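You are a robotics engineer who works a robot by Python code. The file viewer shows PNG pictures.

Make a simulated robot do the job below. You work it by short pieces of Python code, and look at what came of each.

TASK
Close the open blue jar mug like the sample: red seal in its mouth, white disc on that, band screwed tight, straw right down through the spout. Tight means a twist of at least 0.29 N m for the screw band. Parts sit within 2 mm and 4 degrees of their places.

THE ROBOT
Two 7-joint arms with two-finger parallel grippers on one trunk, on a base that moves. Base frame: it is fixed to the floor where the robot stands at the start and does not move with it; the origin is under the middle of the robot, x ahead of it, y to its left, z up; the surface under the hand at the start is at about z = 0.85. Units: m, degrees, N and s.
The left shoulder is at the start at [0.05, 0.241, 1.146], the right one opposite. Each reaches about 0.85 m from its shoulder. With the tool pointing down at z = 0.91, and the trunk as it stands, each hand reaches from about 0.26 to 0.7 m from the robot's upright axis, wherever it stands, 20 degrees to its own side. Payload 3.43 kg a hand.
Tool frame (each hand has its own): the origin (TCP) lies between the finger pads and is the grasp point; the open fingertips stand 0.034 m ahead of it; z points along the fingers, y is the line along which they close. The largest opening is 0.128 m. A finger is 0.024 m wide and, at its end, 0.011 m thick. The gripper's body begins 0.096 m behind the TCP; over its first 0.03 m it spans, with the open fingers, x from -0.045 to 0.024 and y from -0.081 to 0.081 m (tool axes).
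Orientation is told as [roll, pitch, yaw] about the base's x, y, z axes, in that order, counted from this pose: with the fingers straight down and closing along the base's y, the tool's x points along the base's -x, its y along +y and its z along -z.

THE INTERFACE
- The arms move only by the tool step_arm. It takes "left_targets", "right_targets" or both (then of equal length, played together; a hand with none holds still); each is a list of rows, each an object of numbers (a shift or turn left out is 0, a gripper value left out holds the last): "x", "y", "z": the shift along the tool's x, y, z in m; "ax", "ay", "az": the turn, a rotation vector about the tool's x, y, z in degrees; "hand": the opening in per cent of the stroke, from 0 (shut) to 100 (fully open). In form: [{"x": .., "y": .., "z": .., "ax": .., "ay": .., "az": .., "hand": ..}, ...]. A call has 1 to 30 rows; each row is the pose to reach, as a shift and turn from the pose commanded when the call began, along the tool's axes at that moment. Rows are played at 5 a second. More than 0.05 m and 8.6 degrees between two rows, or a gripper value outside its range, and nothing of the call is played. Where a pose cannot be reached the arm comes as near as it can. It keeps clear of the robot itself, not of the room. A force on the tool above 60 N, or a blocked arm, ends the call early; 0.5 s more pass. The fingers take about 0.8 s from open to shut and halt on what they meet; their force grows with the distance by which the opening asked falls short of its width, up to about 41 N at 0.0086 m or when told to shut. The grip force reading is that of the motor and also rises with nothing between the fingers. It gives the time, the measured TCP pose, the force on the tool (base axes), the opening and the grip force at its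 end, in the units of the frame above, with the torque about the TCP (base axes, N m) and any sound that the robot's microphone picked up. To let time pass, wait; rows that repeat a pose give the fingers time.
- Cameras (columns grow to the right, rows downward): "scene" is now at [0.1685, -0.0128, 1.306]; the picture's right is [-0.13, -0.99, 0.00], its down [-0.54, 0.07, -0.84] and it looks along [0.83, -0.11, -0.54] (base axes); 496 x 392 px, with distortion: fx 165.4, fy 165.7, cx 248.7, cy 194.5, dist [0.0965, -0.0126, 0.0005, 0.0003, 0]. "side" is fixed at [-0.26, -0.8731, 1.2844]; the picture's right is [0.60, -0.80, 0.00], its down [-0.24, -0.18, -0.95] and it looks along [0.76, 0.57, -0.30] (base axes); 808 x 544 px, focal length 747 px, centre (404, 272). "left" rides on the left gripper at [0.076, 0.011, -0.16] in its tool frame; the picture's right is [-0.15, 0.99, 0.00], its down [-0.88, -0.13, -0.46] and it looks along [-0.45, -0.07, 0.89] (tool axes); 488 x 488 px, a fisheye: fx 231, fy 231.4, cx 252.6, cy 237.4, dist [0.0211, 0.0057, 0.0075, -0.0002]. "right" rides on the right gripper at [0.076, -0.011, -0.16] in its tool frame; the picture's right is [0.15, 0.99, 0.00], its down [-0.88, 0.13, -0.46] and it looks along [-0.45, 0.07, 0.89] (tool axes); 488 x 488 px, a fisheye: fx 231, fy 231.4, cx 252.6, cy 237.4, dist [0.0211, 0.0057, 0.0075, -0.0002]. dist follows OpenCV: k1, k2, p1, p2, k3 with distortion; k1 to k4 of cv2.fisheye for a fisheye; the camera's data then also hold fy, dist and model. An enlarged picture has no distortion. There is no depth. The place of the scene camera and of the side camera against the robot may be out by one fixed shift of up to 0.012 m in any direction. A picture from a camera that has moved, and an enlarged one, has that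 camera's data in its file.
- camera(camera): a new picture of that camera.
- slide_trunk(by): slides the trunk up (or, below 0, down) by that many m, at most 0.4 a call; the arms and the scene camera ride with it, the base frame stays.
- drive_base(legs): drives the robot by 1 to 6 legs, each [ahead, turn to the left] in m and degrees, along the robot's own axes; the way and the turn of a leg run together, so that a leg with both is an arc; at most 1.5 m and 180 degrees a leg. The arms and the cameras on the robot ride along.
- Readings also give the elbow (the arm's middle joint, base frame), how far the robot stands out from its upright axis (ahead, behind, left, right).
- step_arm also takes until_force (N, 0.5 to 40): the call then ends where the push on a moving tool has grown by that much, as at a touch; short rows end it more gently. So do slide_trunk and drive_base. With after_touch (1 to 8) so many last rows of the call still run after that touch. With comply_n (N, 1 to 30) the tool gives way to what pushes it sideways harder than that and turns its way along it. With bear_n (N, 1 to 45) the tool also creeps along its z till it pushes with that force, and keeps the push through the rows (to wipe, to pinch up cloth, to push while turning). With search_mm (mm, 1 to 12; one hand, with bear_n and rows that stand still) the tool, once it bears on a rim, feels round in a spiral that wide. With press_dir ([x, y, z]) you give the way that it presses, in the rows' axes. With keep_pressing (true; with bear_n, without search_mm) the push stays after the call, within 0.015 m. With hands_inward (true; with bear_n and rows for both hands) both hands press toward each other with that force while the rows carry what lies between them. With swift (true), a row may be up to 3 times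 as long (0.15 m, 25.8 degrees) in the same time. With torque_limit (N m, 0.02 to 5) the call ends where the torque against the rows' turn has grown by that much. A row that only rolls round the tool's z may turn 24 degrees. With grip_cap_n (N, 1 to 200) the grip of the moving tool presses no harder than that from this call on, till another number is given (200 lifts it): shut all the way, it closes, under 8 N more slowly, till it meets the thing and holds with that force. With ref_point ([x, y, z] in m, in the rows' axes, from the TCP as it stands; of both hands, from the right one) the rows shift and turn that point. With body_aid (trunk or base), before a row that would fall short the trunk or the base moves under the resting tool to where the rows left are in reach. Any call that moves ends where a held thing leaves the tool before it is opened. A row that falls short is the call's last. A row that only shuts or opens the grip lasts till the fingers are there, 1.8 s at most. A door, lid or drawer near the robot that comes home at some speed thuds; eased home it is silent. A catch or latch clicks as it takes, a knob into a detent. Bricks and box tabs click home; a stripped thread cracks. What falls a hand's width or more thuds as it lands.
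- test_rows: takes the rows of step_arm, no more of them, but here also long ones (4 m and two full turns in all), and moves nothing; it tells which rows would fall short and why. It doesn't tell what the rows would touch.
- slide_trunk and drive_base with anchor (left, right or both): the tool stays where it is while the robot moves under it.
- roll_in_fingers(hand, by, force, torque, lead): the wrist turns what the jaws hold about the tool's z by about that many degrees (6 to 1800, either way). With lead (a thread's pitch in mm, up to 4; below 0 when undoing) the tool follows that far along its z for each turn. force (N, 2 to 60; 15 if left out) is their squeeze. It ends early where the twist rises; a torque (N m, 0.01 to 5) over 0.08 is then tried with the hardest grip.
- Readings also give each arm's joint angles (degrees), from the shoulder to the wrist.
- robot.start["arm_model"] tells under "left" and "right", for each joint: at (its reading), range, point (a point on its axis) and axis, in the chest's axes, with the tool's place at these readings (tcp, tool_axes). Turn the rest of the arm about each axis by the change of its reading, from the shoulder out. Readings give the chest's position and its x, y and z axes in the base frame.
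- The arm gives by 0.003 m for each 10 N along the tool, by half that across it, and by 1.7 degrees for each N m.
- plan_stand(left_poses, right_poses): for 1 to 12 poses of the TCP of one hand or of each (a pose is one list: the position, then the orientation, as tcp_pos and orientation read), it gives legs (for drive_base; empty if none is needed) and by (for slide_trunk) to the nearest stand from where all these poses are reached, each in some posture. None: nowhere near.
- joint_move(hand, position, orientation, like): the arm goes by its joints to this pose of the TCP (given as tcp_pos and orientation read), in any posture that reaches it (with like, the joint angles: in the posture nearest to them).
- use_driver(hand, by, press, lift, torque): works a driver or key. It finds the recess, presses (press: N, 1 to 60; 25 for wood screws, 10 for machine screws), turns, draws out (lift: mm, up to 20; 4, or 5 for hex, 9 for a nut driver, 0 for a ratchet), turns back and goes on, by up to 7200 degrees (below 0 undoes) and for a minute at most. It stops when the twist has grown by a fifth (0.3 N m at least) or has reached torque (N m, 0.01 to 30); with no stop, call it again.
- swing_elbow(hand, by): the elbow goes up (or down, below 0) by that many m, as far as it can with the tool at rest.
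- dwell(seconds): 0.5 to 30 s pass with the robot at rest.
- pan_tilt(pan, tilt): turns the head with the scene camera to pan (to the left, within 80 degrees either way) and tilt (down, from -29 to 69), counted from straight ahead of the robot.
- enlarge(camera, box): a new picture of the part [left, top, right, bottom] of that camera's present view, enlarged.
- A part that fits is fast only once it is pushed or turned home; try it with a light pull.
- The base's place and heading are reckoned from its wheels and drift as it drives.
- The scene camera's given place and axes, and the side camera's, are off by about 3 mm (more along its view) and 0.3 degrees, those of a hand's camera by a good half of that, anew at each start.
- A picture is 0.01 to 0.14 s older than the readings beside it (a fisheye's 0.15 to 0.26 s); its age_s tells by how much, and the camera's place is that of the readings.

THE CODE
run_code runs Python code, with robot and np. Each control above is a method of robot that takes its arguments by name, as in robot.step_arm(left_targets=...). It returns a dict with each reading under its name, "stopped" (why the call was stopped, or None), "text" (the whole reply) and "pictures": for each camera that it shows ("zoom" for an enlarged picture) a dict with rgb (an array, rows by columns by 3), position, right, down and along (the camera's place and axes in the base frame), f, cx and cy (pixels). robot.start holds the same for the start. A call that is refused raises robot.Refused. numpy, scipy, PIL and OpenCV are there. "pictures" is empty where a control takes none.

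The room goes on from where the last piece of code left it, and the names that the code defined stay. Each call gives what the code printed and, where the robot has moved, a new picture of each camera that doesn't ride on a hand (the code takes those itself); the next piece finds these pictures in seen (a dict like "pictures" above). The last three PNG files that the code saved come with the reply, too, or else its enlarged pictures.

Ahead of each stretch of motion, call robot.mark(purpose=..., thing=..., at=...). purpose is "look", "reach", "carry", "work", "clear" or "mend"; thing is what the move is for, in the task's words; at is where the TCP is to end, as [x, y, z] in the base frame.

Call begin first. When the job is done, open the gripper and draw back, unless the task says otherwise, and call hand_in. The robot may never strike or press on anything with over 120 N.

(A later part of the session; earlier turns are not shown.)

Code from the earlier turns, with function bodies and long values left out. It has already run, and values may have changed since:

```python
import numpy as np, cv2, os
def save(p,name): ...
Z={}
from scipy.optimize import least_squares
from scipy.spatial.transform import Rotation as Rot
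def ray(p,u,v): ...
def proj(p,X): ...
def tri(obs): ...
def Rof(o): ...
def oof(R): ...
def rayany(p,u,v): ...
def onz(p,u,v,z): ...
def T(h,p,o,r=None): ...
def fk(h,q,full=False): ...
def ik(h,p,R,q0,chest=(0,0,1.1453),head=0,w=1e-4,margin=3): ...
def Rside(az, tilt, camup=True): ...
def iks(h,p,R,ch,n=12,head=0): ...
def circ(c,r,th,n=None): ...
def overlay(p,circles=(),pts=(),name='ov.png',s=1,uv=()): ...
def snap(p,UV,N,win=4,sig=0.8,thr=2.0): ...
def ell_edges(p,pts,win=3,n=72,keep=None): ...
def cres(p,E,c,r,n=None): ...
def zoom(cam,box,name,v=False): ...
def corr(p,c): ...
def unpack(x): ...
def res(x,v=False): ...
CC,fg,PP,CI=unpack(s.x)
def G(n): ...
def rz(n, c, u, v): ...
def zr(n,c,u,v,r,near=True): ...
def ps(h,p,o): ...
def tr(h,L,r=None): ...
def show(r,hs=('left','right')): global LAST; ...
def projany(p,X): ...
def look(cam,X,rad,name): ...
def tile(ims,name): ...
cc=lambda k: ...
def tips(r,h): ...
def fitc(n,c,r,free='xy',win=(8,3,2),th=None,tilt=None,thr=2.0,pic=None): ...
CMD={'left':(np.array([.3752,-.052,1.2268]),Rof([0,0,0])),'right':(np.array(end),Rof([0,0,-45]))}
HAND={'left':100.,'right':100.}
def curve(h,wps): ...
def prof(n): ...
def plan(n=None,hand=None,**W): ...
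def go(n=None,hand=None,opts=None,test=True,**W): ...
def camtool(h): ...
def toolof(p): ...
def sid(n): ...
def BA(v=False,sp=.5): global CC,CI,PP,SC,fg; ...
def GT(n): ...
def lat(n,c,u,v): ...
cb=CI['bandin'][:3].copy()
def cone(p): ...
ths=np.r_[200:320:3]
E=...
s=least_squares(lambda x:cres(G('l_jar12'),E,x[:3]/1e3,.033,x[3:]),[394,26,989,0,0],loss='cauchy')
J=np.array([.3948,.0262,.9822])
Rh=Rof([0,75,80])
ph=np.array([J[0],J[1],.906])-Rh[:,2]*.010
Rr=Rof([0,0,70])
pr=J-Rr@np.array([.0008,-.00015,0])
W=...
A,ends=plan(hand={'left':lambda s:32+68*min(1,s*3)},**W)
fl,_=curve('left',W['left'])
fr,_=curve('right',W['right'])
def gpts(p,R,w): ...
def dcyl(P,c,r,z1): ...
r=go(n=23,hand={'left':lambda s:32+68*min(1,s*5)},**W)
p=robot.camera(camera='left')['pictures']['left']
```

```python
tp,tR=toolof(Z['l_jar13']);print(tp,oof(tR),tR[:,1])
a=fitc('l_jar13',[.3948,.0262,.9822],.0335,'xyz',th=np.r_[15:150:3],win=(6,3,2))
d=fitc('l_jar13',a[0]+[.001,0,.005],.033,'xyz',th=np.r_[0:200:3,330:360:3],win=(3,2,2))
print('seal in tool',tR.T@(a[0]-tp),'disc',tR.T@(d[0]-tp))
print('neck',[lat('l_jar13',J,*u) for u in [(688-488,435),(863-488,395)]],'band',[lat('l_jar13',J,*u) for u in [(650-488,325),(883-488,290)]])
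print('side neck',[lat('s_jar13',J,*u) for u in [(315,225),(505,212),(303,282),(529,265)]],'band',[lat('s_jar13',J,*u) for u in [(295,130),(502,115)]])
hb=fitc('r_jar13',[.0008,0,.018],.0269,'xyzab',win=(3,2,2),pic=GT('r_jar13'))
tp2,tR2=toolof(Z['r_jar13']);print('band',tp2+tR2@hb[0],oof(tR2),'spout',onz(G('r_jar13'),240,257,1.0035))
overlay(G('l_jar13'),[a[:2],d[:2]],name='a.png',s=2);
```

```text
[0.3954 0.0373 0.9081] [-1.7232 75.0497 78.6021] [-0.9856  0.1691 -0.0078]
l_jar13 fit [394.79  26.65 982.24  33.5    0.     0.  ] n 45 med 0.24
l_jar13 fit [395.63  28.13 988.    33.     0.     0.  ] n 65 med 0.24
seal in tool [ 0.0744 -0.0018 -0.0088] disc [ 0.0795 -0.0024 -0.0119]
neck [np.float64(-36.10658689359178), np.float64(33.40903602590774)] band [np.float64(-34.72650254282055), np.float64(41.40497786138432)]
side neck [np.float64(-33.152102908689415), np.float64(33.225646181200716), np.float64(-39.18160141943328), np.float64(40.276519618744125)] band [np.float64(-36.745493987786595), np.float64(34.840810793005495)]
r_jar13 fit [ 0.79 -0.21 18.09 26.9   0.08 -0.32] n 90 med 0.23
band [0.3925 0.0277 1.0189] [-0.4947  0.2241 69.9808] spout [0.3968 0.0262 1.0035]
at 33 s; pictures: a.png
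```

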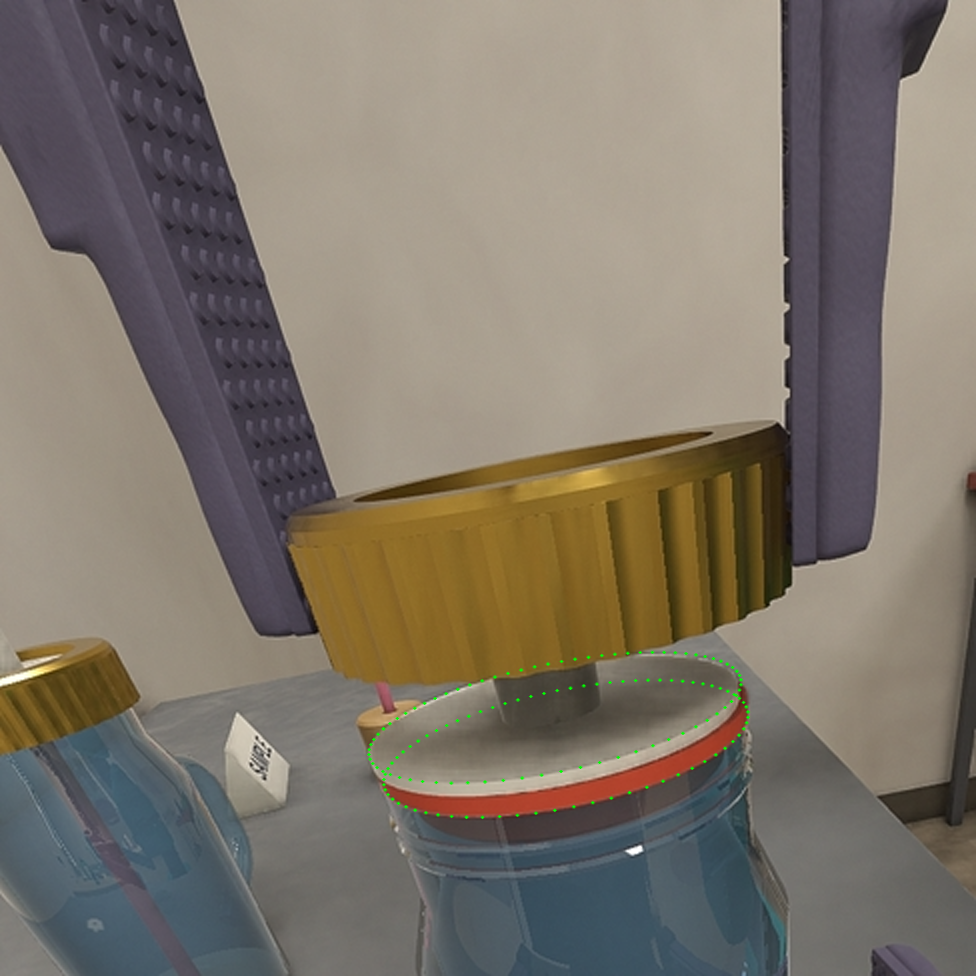

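```python
robot.mark(purpose='reach',thing='blue jar mug (hold it)',at=[float(a) for a in ph])
r=robot.step_arm(left_targets=[dict(y=-.0012,az=-.46,hand=80),dict(y=-.0012,az=-.46,hand=68),dict(y=-.0012,az=-.46,hand=0)],grip_cap_n=34);show(r);HAND['left']=0
CMD['left']=(CMD['left'][0]+CMD['left'][1]@[0,-.0012,0],CMD['left'][1]@Rot.from_euler('z',-.46,degrees=True).as_matrix())
look('left',J+[0,0,.005],.055,'l_jar14');look('scene',J+[0,0,.015],.055,'c_jar14');look('side',J+[0,0,.005],.045,'s_jar14');look('right',J+[0,0,.02],.05,'r_jar14')
a=fitc('l_jar14',[.3948,.0262,.9822],.0335,'xyz',th=np.r_[15:150:3],win=(6,3,2))
print(robot.test_rows(right_targets=[dict(z=.02)]+[dict(z=.02,az=20*i) for i in range(1,17)])['text'])
tile([Z[n]['rgb'] for n in('l_jar14','c_jar14')],'a.png');tile([Z[n]['rgb'] for n in('s_jar14','r_jar14')],'b.png')
```

```text
t 34.3 stopped: None base [0.0765, 0.0032, 0.2] chest [0.0758, -0.0004, 1.1474]
left [0.3971, 0.0367, 0.9069] [0.9, 75.0, 81.1] F [0.1, 0.1, -0.3] T [0.0, 0.0, 0.0] w 0.0795 31.9 q [56.8, 59.7, -86.0, 115.7, 147.7, -39.5, 85.4]
right [0.3935, 0.0277, 1.0386] [-0.3, 0.3, 70.0] F [0.0, -0.1, -0.3] T [-0.01, -0.03, 0.01] w 0.0739 32.1 q [126.3, 8.3, -100.0, 105.8, -56.1, 78.1, -159.4]
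   left_mean force : [0.06, -0.01, 0.19]
   right_mean force : [0.52, -0.32, -0.64]
   left joints allow a turn about the tool's z of : [280.0, -100.0]
l_jar14 fit [394.96  28.04 983.16  33.5    0.     0.  ] n 45 med 0.23
every row is in reach
at 34 s; pictures: scene, side, r_jar14.png, a.png, b.png
```

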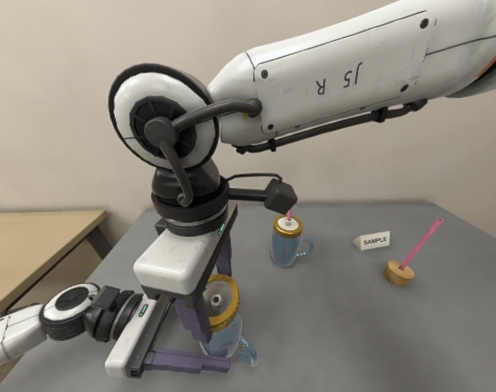

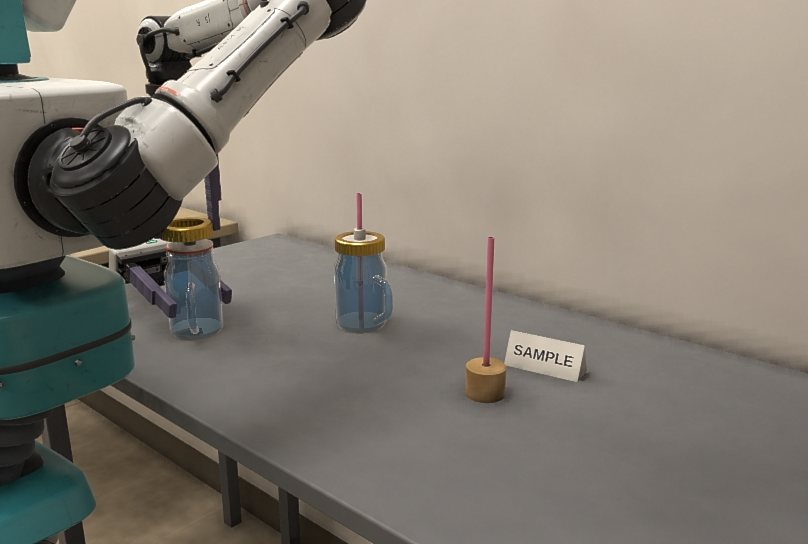

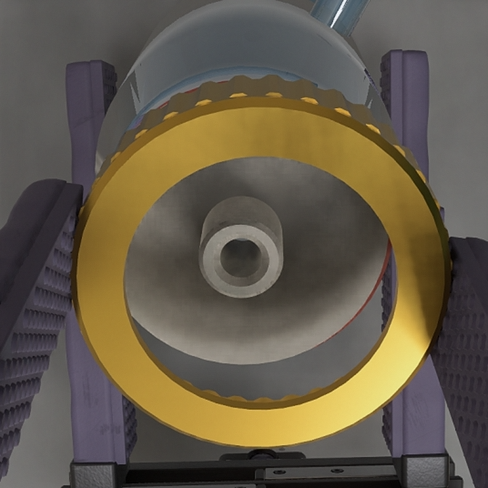

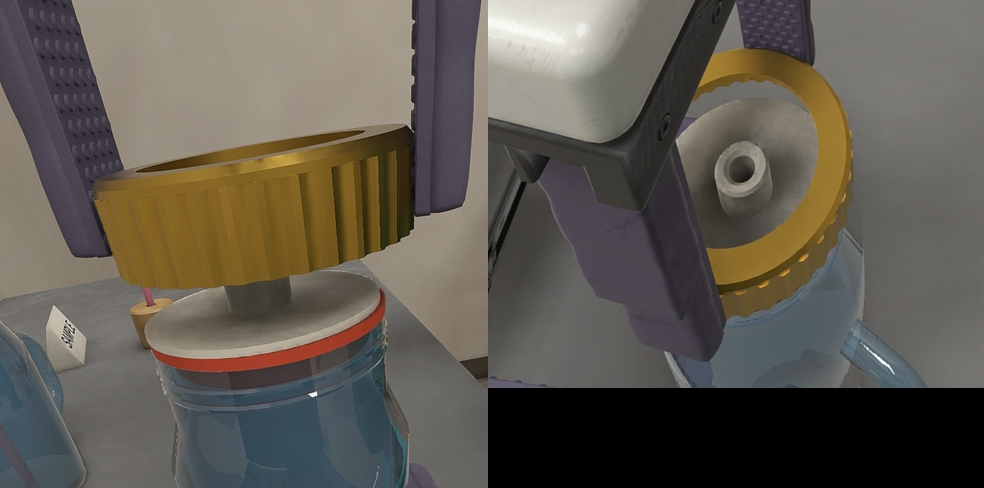

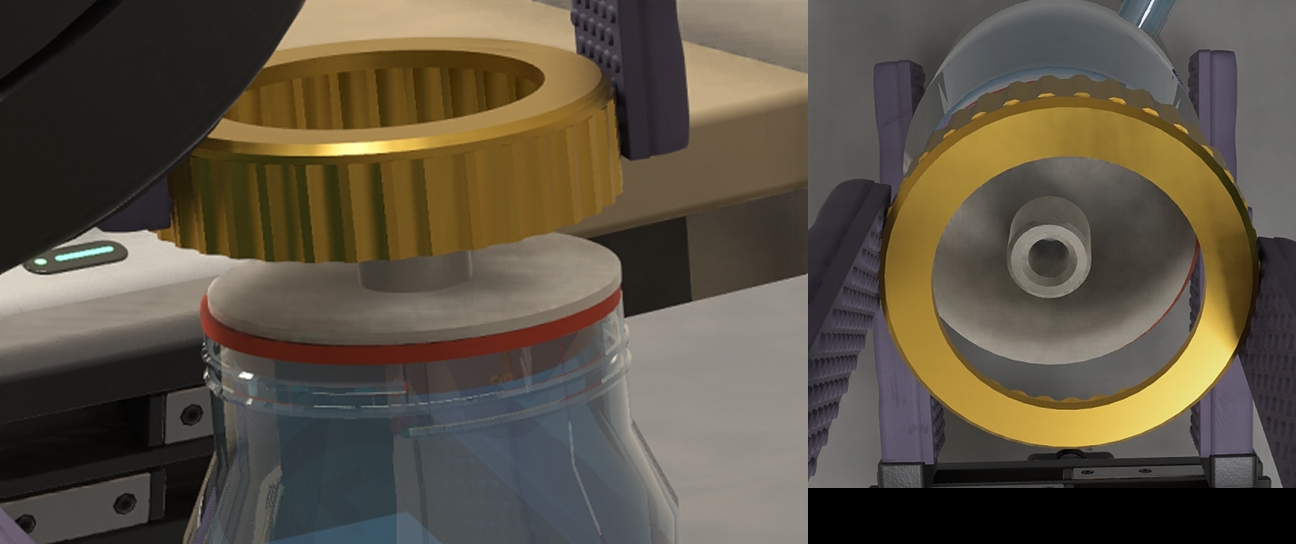

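```python
B0=[.3925,.0277,1.020]
bs=fitc('s_jar14',B0,.0269,'xz',th=np.r_[190:450:4],win=(8,3,2))
ds=fitc('s_jar14',[.3955,.0277,.9873],.033,'xz',th=np.r_[140:370:4],win=(4,3,2))
print('side: neck',[lat('s_jar14',J,*u) for u in [(213,440),(629,402)]],'seal',[lat('s_jar14',J,*u) for u in [(202,312),(623,292)]],'disc',[lat('s_jar14',J,*u) for u in [(207,293),(621,268)]],'band',lat('s_jar14',J,*proj(G('s_jar14'),bs[0])))
bc=fitc('c_jar14',B0,.0269,'xyz',th=np.r_[170:400:4],win=(5,3,2))
print('scene spout',onz(G('c_jar14'),741-488,167.5,bc[0][2]-(bs[0][2]-ds[0][2])+.016))
br=fitc('r_jar14',B0,.0269,'xyz',win=(5,3,2))
zz=br[0][2]-(bs[0][2]-ds[0][2]);print('right spout',onz(G('r_jar14'),241,259.5,zz+.016))
dr=fitc('r_jar14',[.3965,.0265,zz],.033,'xy',th=np.r_[25:140:3],win=(4,2,2))
bl=fitc('l_jar14',[.3925,.0285,1.0205],.0269,'xz',win=(4,2,1.5))
print('left: seal',[lat('l_jar14',J,*u) for u in [(386,308)]],'disc',[lat('l_jar14',J,*u) for u in [(145,331),(381,294)]],'neck',[lat('l_jar14',J,*u) for u in [(171,400),(387,365)]],'band',lat('l_jar14',J,*proj(G('l_jar14'),bl[0])))
tile([overlay(G('s_jar14'),[bs[:2],ds[:2]],name=None,s=1.3),overlay(G('l_jar14'),[bl[:2]],name=None,s=1.6)],'a.png')
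tile([overlay(G('c_jar14'),[bc[:2]],name=None,s=1.6),overlay(G('r_jar14'),[br[:2],dr[:2]],name=None,s=1.6)],'b.png')
```

```text
s_jar14 fit [ 392.     27.7  1019.91   26.9     0.      0.  ] n 65 med 0.47
s_jar14 fit [396.68  27.7  986.71  33.     0.     0.  ] n 52 med 0.2
side: neck [np.float64(-33.633666671281205), np.float64(33.16799205484644)] seal [np.float64(-33.38276865773982), np.float64(33.593792919295765)] disc [np.float64(-32.3147501305241), np.float64(33.57495346880501)] band -3.196838127502488
c_jar14 fit [ 391.32   27.67 1021.25   26.9     0.      0.  ] n 52 med 0.24
scene spout [0.3953 0.0271 1.0041]
r_jar14 fit [ 392.5    27.61 1018.82   26.9     0.      0.  ] n 89 med 0.24
right spout [0.3965 0.0271 1.0016]
r_jar14 fit [396.76  27.15 985.63  33.     0.     0.  ] n 39 med 0.06
l_jar14 fit [ 391.84   28.5  1020.98   26.9     0.      0.  ] n 48 med 0.46
left: seal [np.float64(34.048790052875304)] disc [np.float64(-33.97283202127316), np.float64(32.812783510810576)] neck [np.float64(-33.54045083842591), np.float64(33.838524085224655)] band 3.1899852328510225
at 34 s; pictures: a.png, b.png
```

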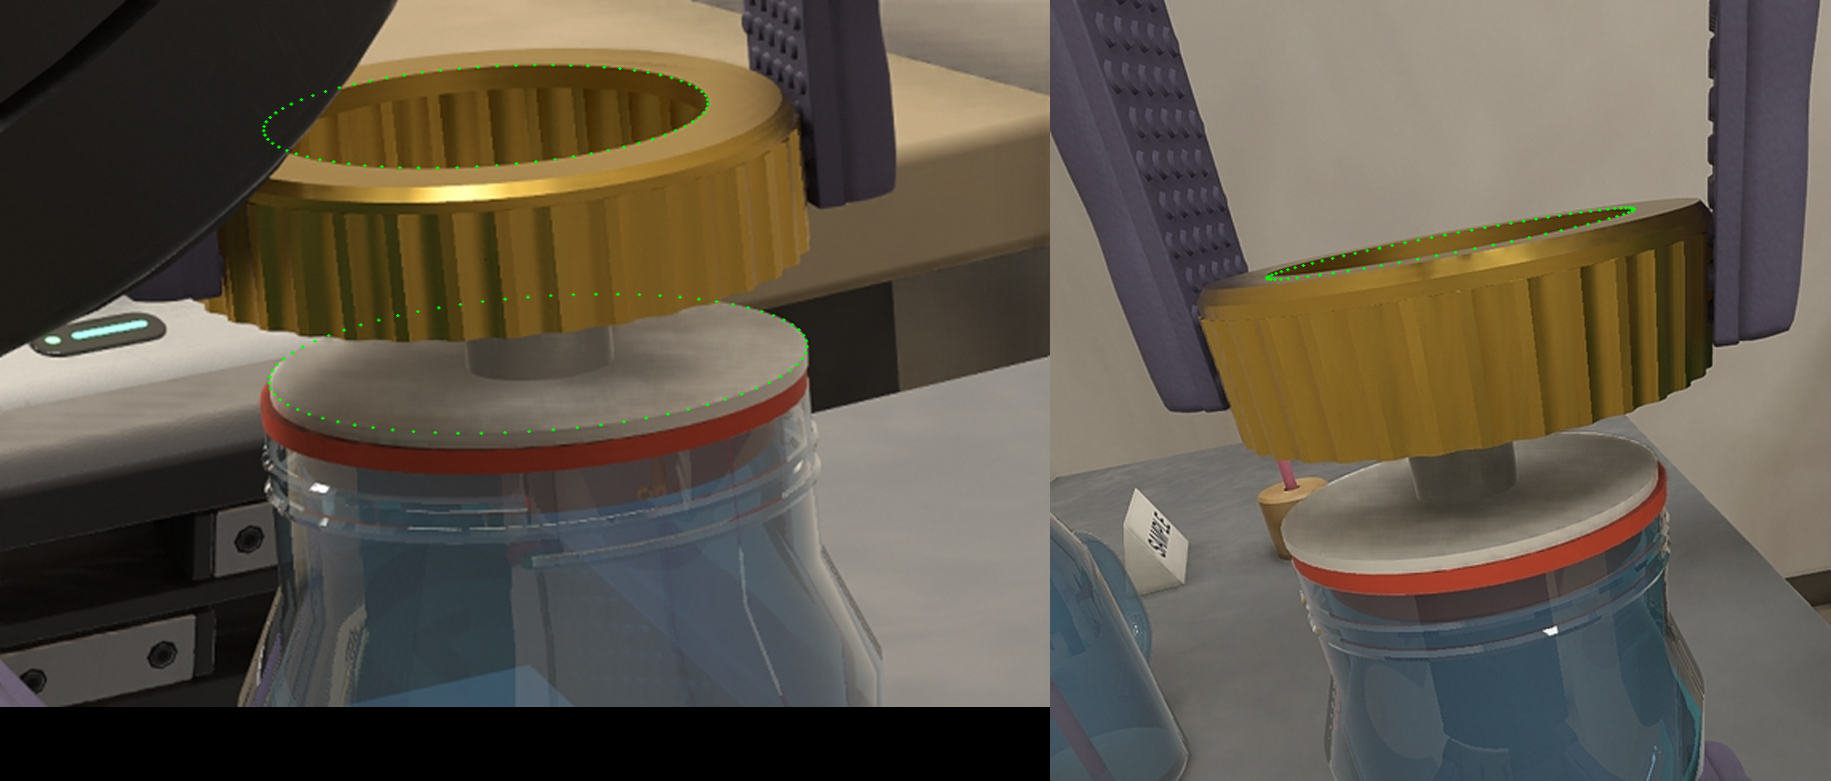

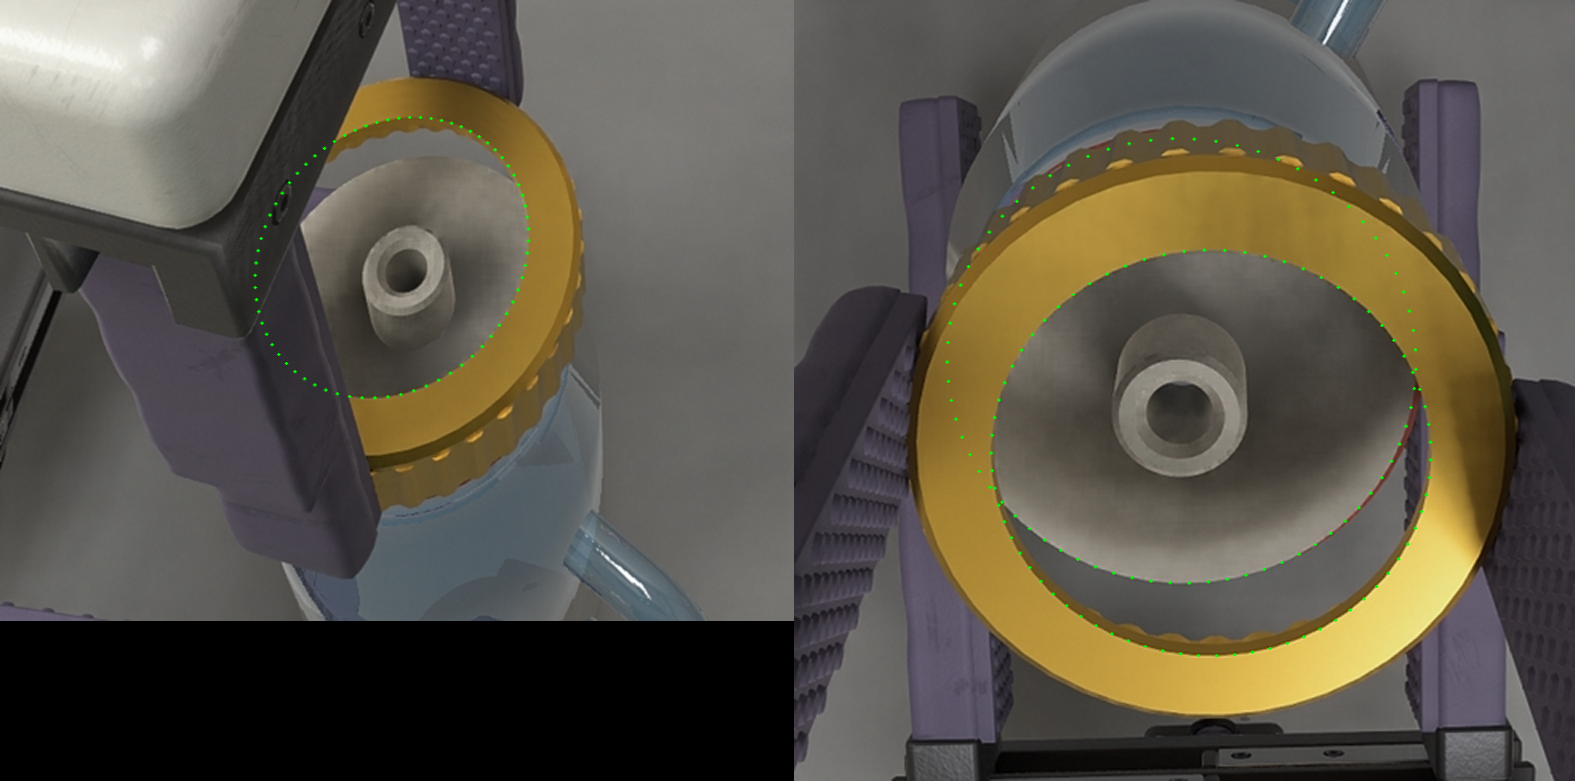

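```python
robot.mark(purpose='carry',thing='screw band',at=[0.395,0.027,1.012])
p=CMD['right'][0]+[.0032,-.0007,0];o=[.35,-.25,70]
r=go(n=8,right=[(p+[0,0,-.009],o),(p+[0,0,-.030],o)],opts=dict(until_force=4));show(r,['left'])
def views(k):
    look('left',J+[0,0,.0],.055,f'l_jar{k}');look('scene',J+[0,0,.01],.055,f'c_jar{k}');look('side',J+[0,0,.0],.045,f's_jar{k}');look('right',J+[0,0,.01],.05,f'r_jar{k}')
    tile([Z[f'{n}_jar{k}']['rgb'] for n in 'lc'],'a.png');tile([Z[f'{n}_jar{k}']['rgb'] for n in 'sr'],'b.png')
views(15)
bs=fitc('s_jar15',[J[0],J[1],r['right_tcp_pos'][2]-.0182],.0269,'xzab',th=np.r_[100:370:4],win=(8,3,2))
hb=fitc('r_jar15',[.0008,0,.018],.0269,'xyzab',win=(3,2,2),pic=GT('r_jar15'))
```

```text
rows 8
t 36.4 stopped: stopped in row 8 (right hand): the force on the tool changed by as much as was asked; the commanded pose now lies on the row's line, as far along as the tool got base [0.0765, 0.0032, 0.2] chest [0.0757, -0.0004, 1.1473]
right [0.3949, 0.026, 1.0135] [0.0, -0.2, 70.0] F [-1.5, -0.2, 0.4] T [0.04, -0.09, 0.0] w 0.0739 31.4 q [123.6, 8.5, -101.8, 107.3, -59.2, 75.3, -158.6]
   right joints allow a turn about the tool's z of : [230.0, -20.0]
   stopped in row 8 (right hand) : the force on the tool changed by as much as was asked; the commanded pose now lies on the row's line, as far along as the tool got
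t 36.4 stopped: stopped in row 8 (right hand): the force on the tool changed by as much as was asked; the commanded pose now lies on the row's line, as far along as the tool got base [0.0765, 0.0032, 0.2] chest [0.0757, -0.0004, 1.1473]
left [0.3971, 0.0366, 0.9069] [0.9, 75.3, 81.2] F [-0.5, -0.5, -0.6] T [-0.04, 0.05, 0.0] w 0.0797 31.9 q [56.6, 59.6, -85.8, 115.6, 148.0, -39.6, 85.1]
   right joints allow a turn about the tool's z of : [230.0, -20.0]
   stopped in row 8 (right hand) : the force on the tool changed by as much as was asked; the commanded pose now lies on the row's line, as far along as the tool got
s_jar15 fit [394.84  26.2  995.25  26.9   -0.04   0.02] n 66 med 0.24
r_jar15 fit [ 0.58 -0.23 18.21 26.9  -0.02 -0.02] n 86 med 0.22
at 36 s; pictures: scene, side, r_jar15.png, a.png, b.png
```

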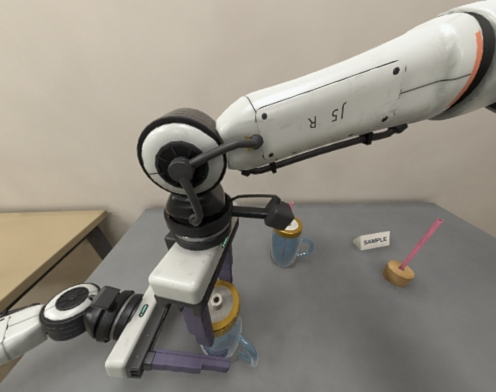

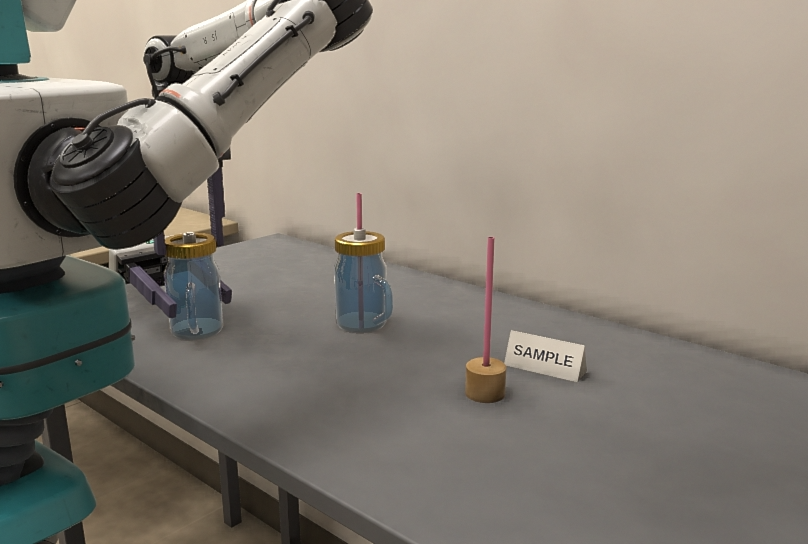

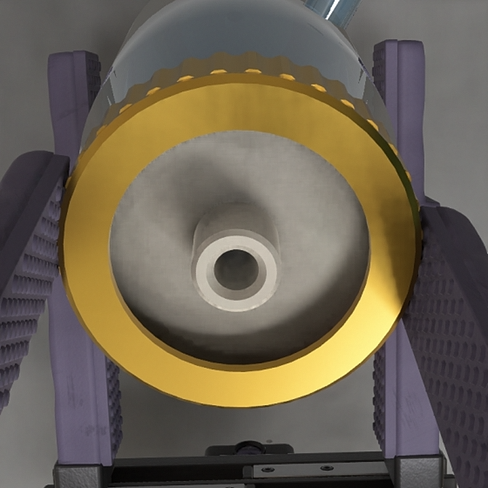

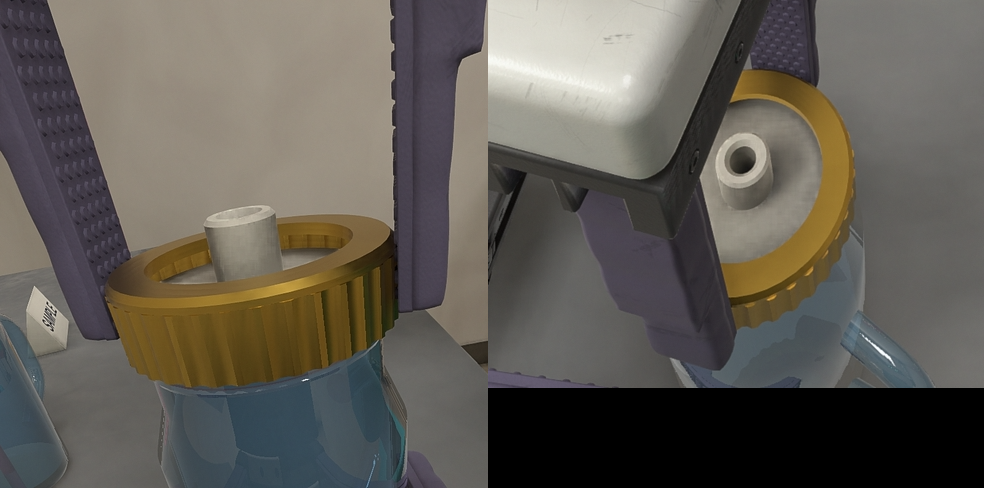

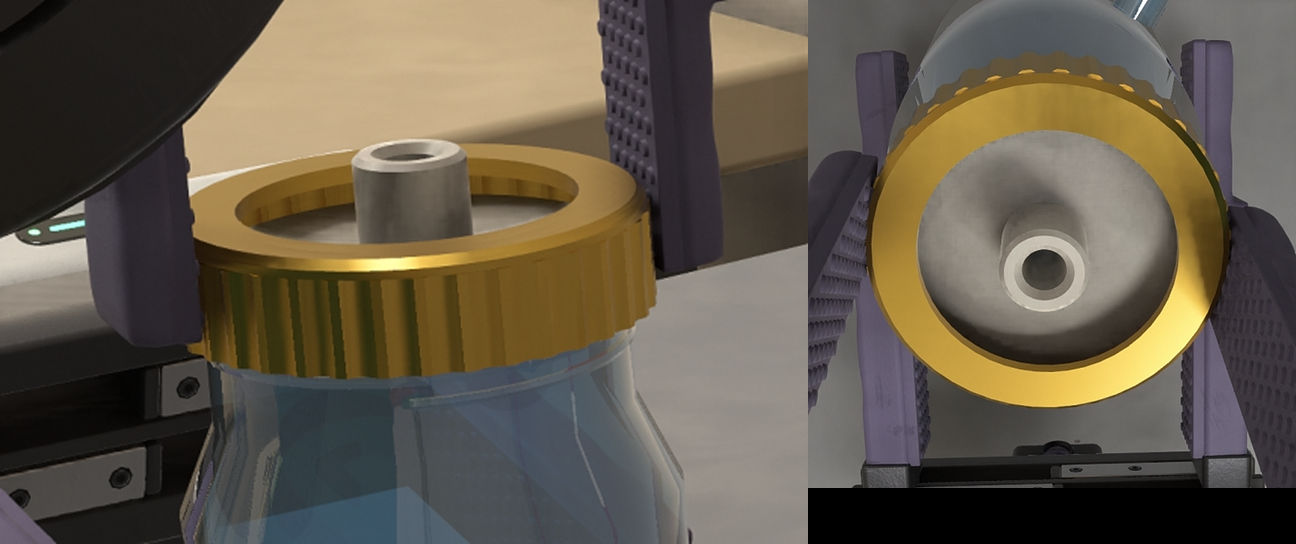

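```python
SM=np.array([PP['sstop'][0],PP['sstop'][1],.9905]);look('side',SM,.045,'s_sample15')
sm=fitc('s_sample15',SM,.0269,'xz',th=np.r_[90:350:4],win=(10,3,2));overlay(G('s_sample15'),[sm[:2]],name='c.png')
robot.mark(purpose='work',thing='screw band',at=[0.395,0.026,1.009])
ang=np.cumsum([6,12]+[16]*12+[10,5])
rows=[dict(az=float(a)) for a in ang];print(ang[-1],robot.test_rows(right_targets=rows)['text'])
try: r=robot.step_arm(right_targets=rows,bear_n=5,torque_limit=0.3,ref_point=[.0006,-.0002,.02])
except robot.Refused as e:
    print('refused',e);r=robot.step_arm(right_targets=rows,bear_n=5,torque_limit=0.3)
show(r);views(16);overlay(G('s_sample15'),[sm[:2]],name='c.png')
bs=fitc('s_jar16',[J[0],J[1],r['right_tcp_pos'][2]-.0182],.0269,'xzab',th=np.r_[100:370:4],win=(8,3,2))
hb=fitc('r_jar16',[.0008,0,.018],.0269,'xyzab',win=(3,2,2),pic=GT('r_jar16'))
```

```text
s_sample15 fit [ 569.13 -154.61  990.6    26.9     0.      0.  ] n 65 med 0.24
225 every row is in reach
t 40.0 stopped: None base [0.0765, 0.0032, 0.2] chest [0.0756, -0.0005, 1.1474]
left [0.3971, 0.0363, 0.9071] [1.0, 75.0, 81.1] F [1.8, 0.3, 0.5] T [0.04, 0.02, 0.0] w 0.0797 32.7 q [56.9, 59.6, -86.0, 115.7, 147.7, -39.5, 85.5]
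right [0.3956, 0.0258, 1.011] [-0.1, 0.2, -154.8] F [-1.5, 2.5, 4.9] T [-0.02, 0.0, 0.03] w 0.0739 32.0 q [156.2, -8.4, -131.4, 107.8, -15.9, 51.0, 32.9]
   right joints allow a turn about the tool's z of : [40.0, -240.0]
s_jar16 fit [395.19  26.2  992.71  26.9    0.16  -0.03] n 64 med 0.26
r_jar16 fit [ 0.74 -0.25 17.8  26.9  -0.06  0.24] n 86 med 0.21
at 40 s; pictures: scene, side, a.png, b.png, c.png
```

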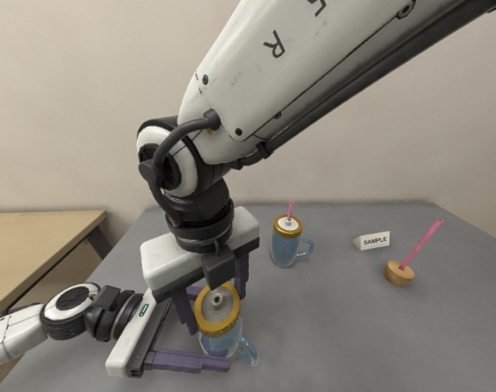

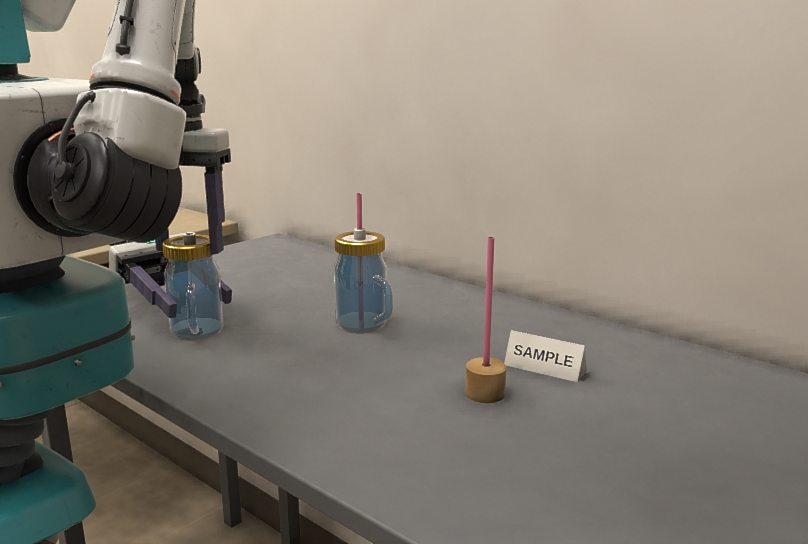

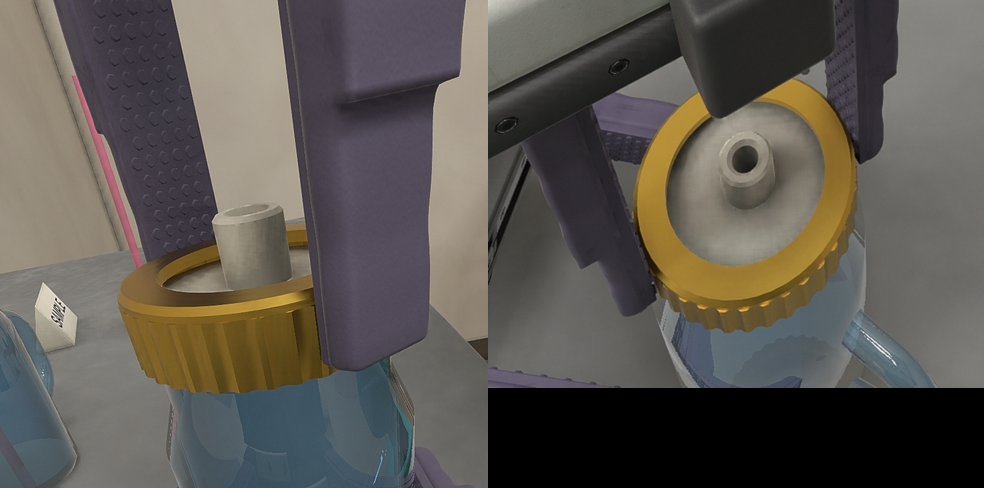

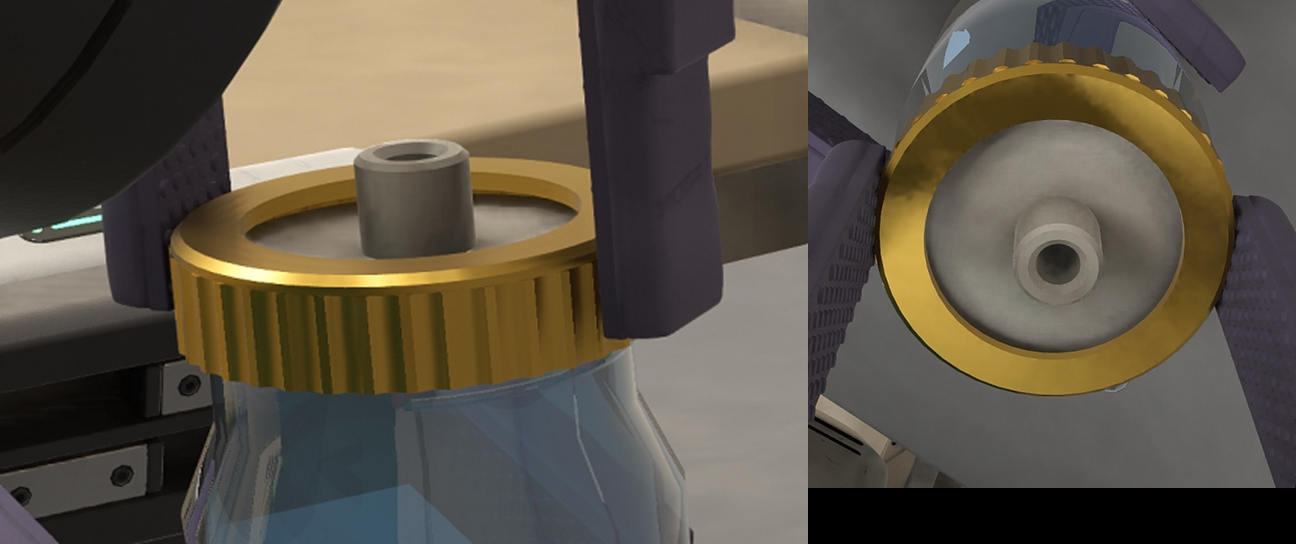

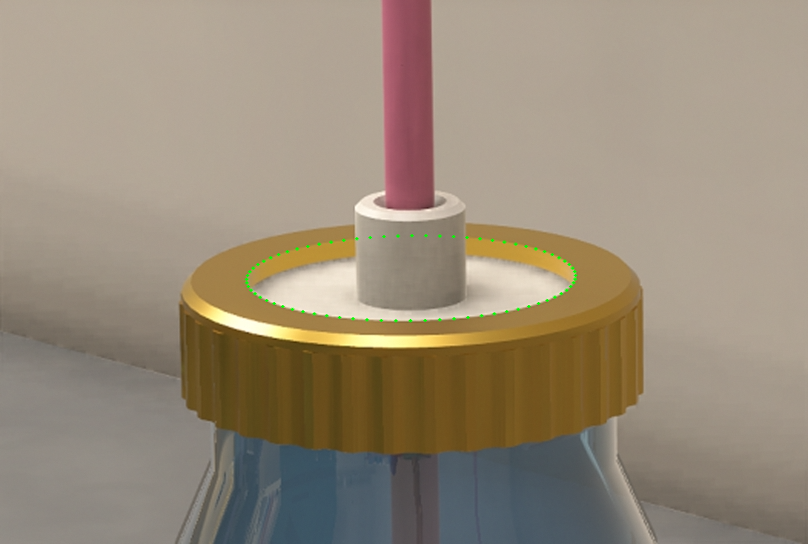

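```python
ang=np.cumsum([10,20]+[23.5]*7+[20,12,4])
rows=[dict(hand=71)]+[dict(az=-float(a),hand=71) for a in ang];print(ang[-1],robot.test_rows(right_targets=rows)['text'])
r=robot.step_arm(right_targets=rows);show(r);views(17)
bs=fitc('s_jar17',[J[0],J[1],.9927],.0269,'xzab',th=np.r_[100:370:4],win=(8,3,2))
hb=fitc('r_jar17',[0,0,.017],.0269,'xyz',win=(10,4,2,2),pic=GT('r_jar17'));hb=fitc('r_jar17',hb[0],.0269,'xyzab',win=(2,2),pic=GT('r_jar17'))
```

```text
230.5 every row is in reach
t 43.8 stopped: None base [0.0765, 0.0032, 0.2] chest [0.0752, -0.0003, 1.146]
left [0.3971, 0.0365, 0.907] [0.9, 75.1, 81.1] F [0.2, -0.3, -0.9] T [-0.06, 0.03, 0.02] w 0.0797 32.1 q [56.8, 59.7, -85.9, 115.7, 147.8, -39.5, 85.3]
right [0.3954, 0.0258, 1.0097] [0.4, -0.1, 75.9] F [0.2, -0.3, -0.5] T [0.0, 0.01, -0.02] w 0.0911 0.0 q [113.9, 9.8, -93.5, 107.6, -67.1, 83.6, -160.0]
   right joints allow a turn about the tool's z of : [300.0, -10.0]
s_jar17 fit [395.02  26.2  992.73  26.9    0.08  -0.02] n 66 med 0.23
r_jar17 fit [-0.13  0.06 16.04 26.9   0.    0.  ] n 86 med 0.22
r_jar17 fit [-0.13  0.06 16.01 26.9   0.05  0.03] n 86 med 0.21
at 44 s; pictures: scene, side, r_jar17.png, a.png, b.png
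```

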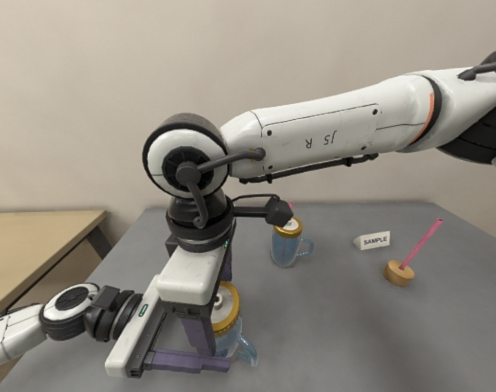

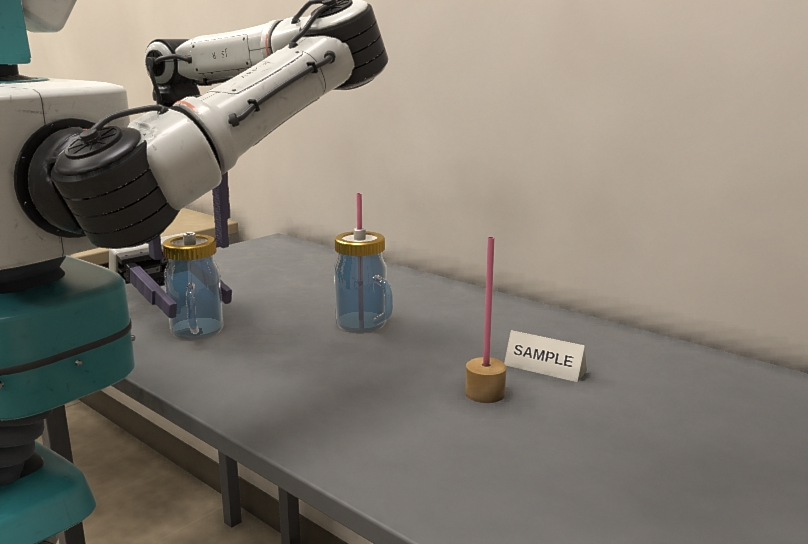

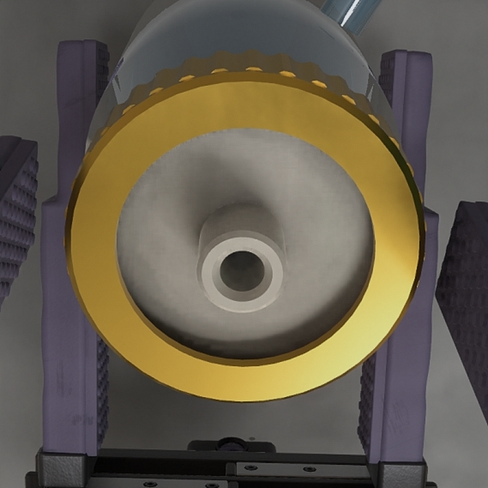

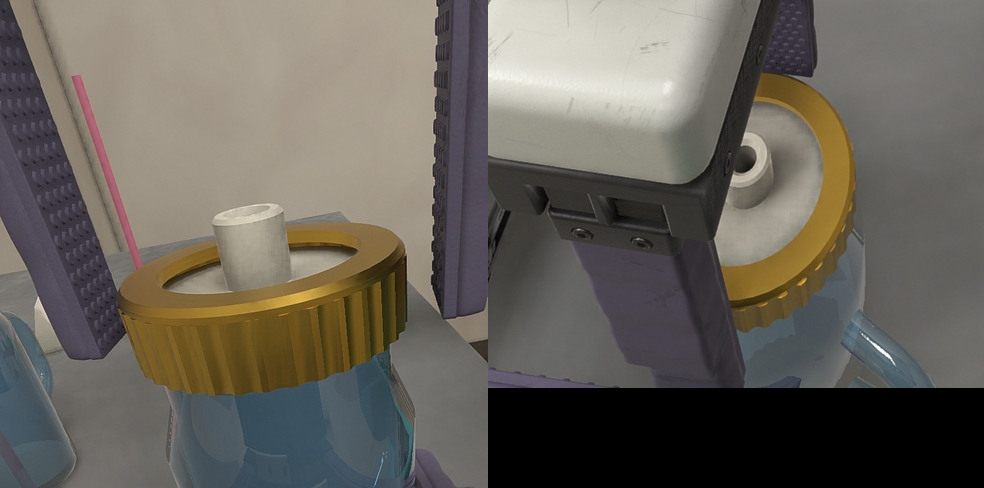

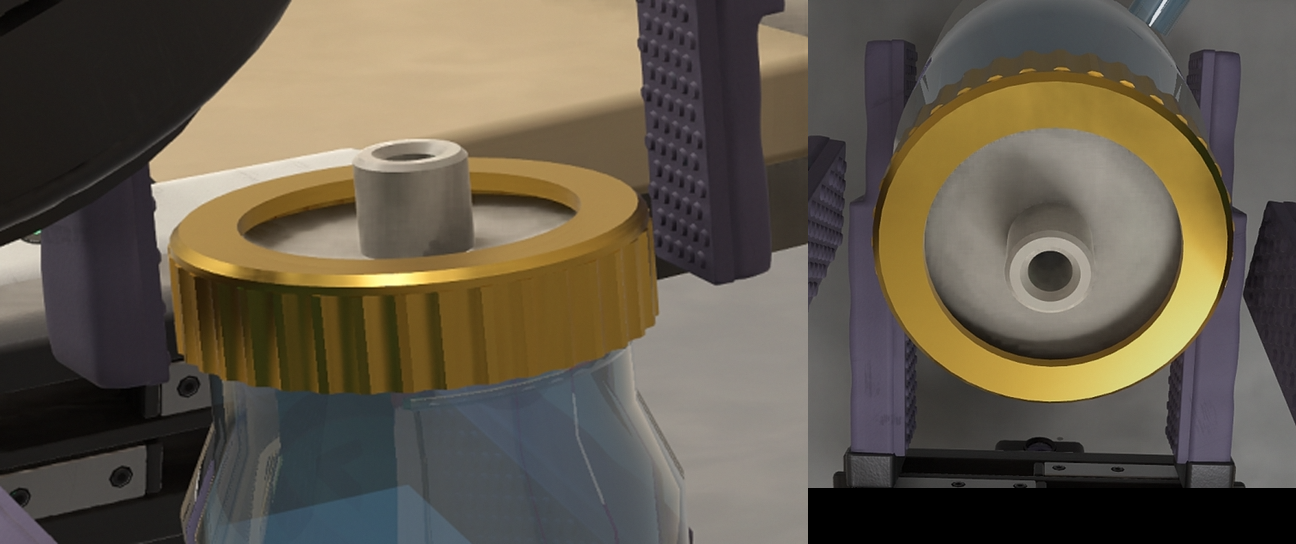

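```python
r=robot.step_arm(right_targets=[dict(hand=0)],grip_cap_n=32);show(r,['right'])
ang=np.cumsum([8]+[16]*9+[12,8,6]+[4]*17)
rows=[dict(az=float(a)) for a in ang];print(ang[-1],len(rows),robot.test_rows(right_targets=rows)['text'])
r=robot.step_arm(right_targets=rows,bear_n=4,torque_limit=0.2)
show(r);views(18)
bs=fitc('s_jar18',[J[0],J[1],.9905],.0269,'xzab',th=np.r_[100:370:4],win=(8,3,2))
```

```text
t 44.9 stopped: None base [0.0765, 0.0032, 0.2] chest [0.0752, -0.0003, 1.146]
right [0.3955, 0.0258, 1.0097] [0.3, -0.1, 75.6] F [-0.5, 0.4, 0.5] T [-0.01, 0.01, 0.02] w 0.0743 32.2 q [113.9, 9.8, -93.6, 107.6, -67.0, 83.6, -159.7]
   left_mean force : [-0.23, 0.37, 0.09]
   right_mean force : [-0.06, 0.11, 0.33]
   right joints allow a turn about the tool's z of : [300.0, -10.0]
246 30 every row is in reach
t 50.9 stopped: stopped in row 28 (right hand): the torque grew by the amount asked; the commanded pose is now the measured one base [0.0764, 0.0031, 0.2] chest [0.0751, -0.0004, 1.1459]
left [0.3972, 0.0352, 0.9081] [1.2, 74.9, 81.8] F [-0.4, -0.4, -0.1] T [-0.35, -0.02, 0.21] w 0.0797 32.0 q [57.1, 59.7, -86.1, 116.1, 147.5, -38.9, 86.0]
right [0.3958, 0.0256, 1.0067] [-0.1, 0.2, -154.7] F [0.1, -0.1, 0.5] T [0.21, 0.03, -0.28] w 0.0737 32.1 q [143.0, 0.7, -120.4, 107.9, -38.1, 57.9, 50.7]
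   right joints allow a turn about the tool's z of : [110.0, -240.0]
   stopped in row 28 (right hand) : the torque grew by the amount asked; the commanded pose is now the measured one
s_jar18 fit [395.95  26.2  989.96  26.9    0.41   0.01] n 68 med 0.25
at 51 s; pictures: scene, side, r_jar18.png, a.png, b.png
```

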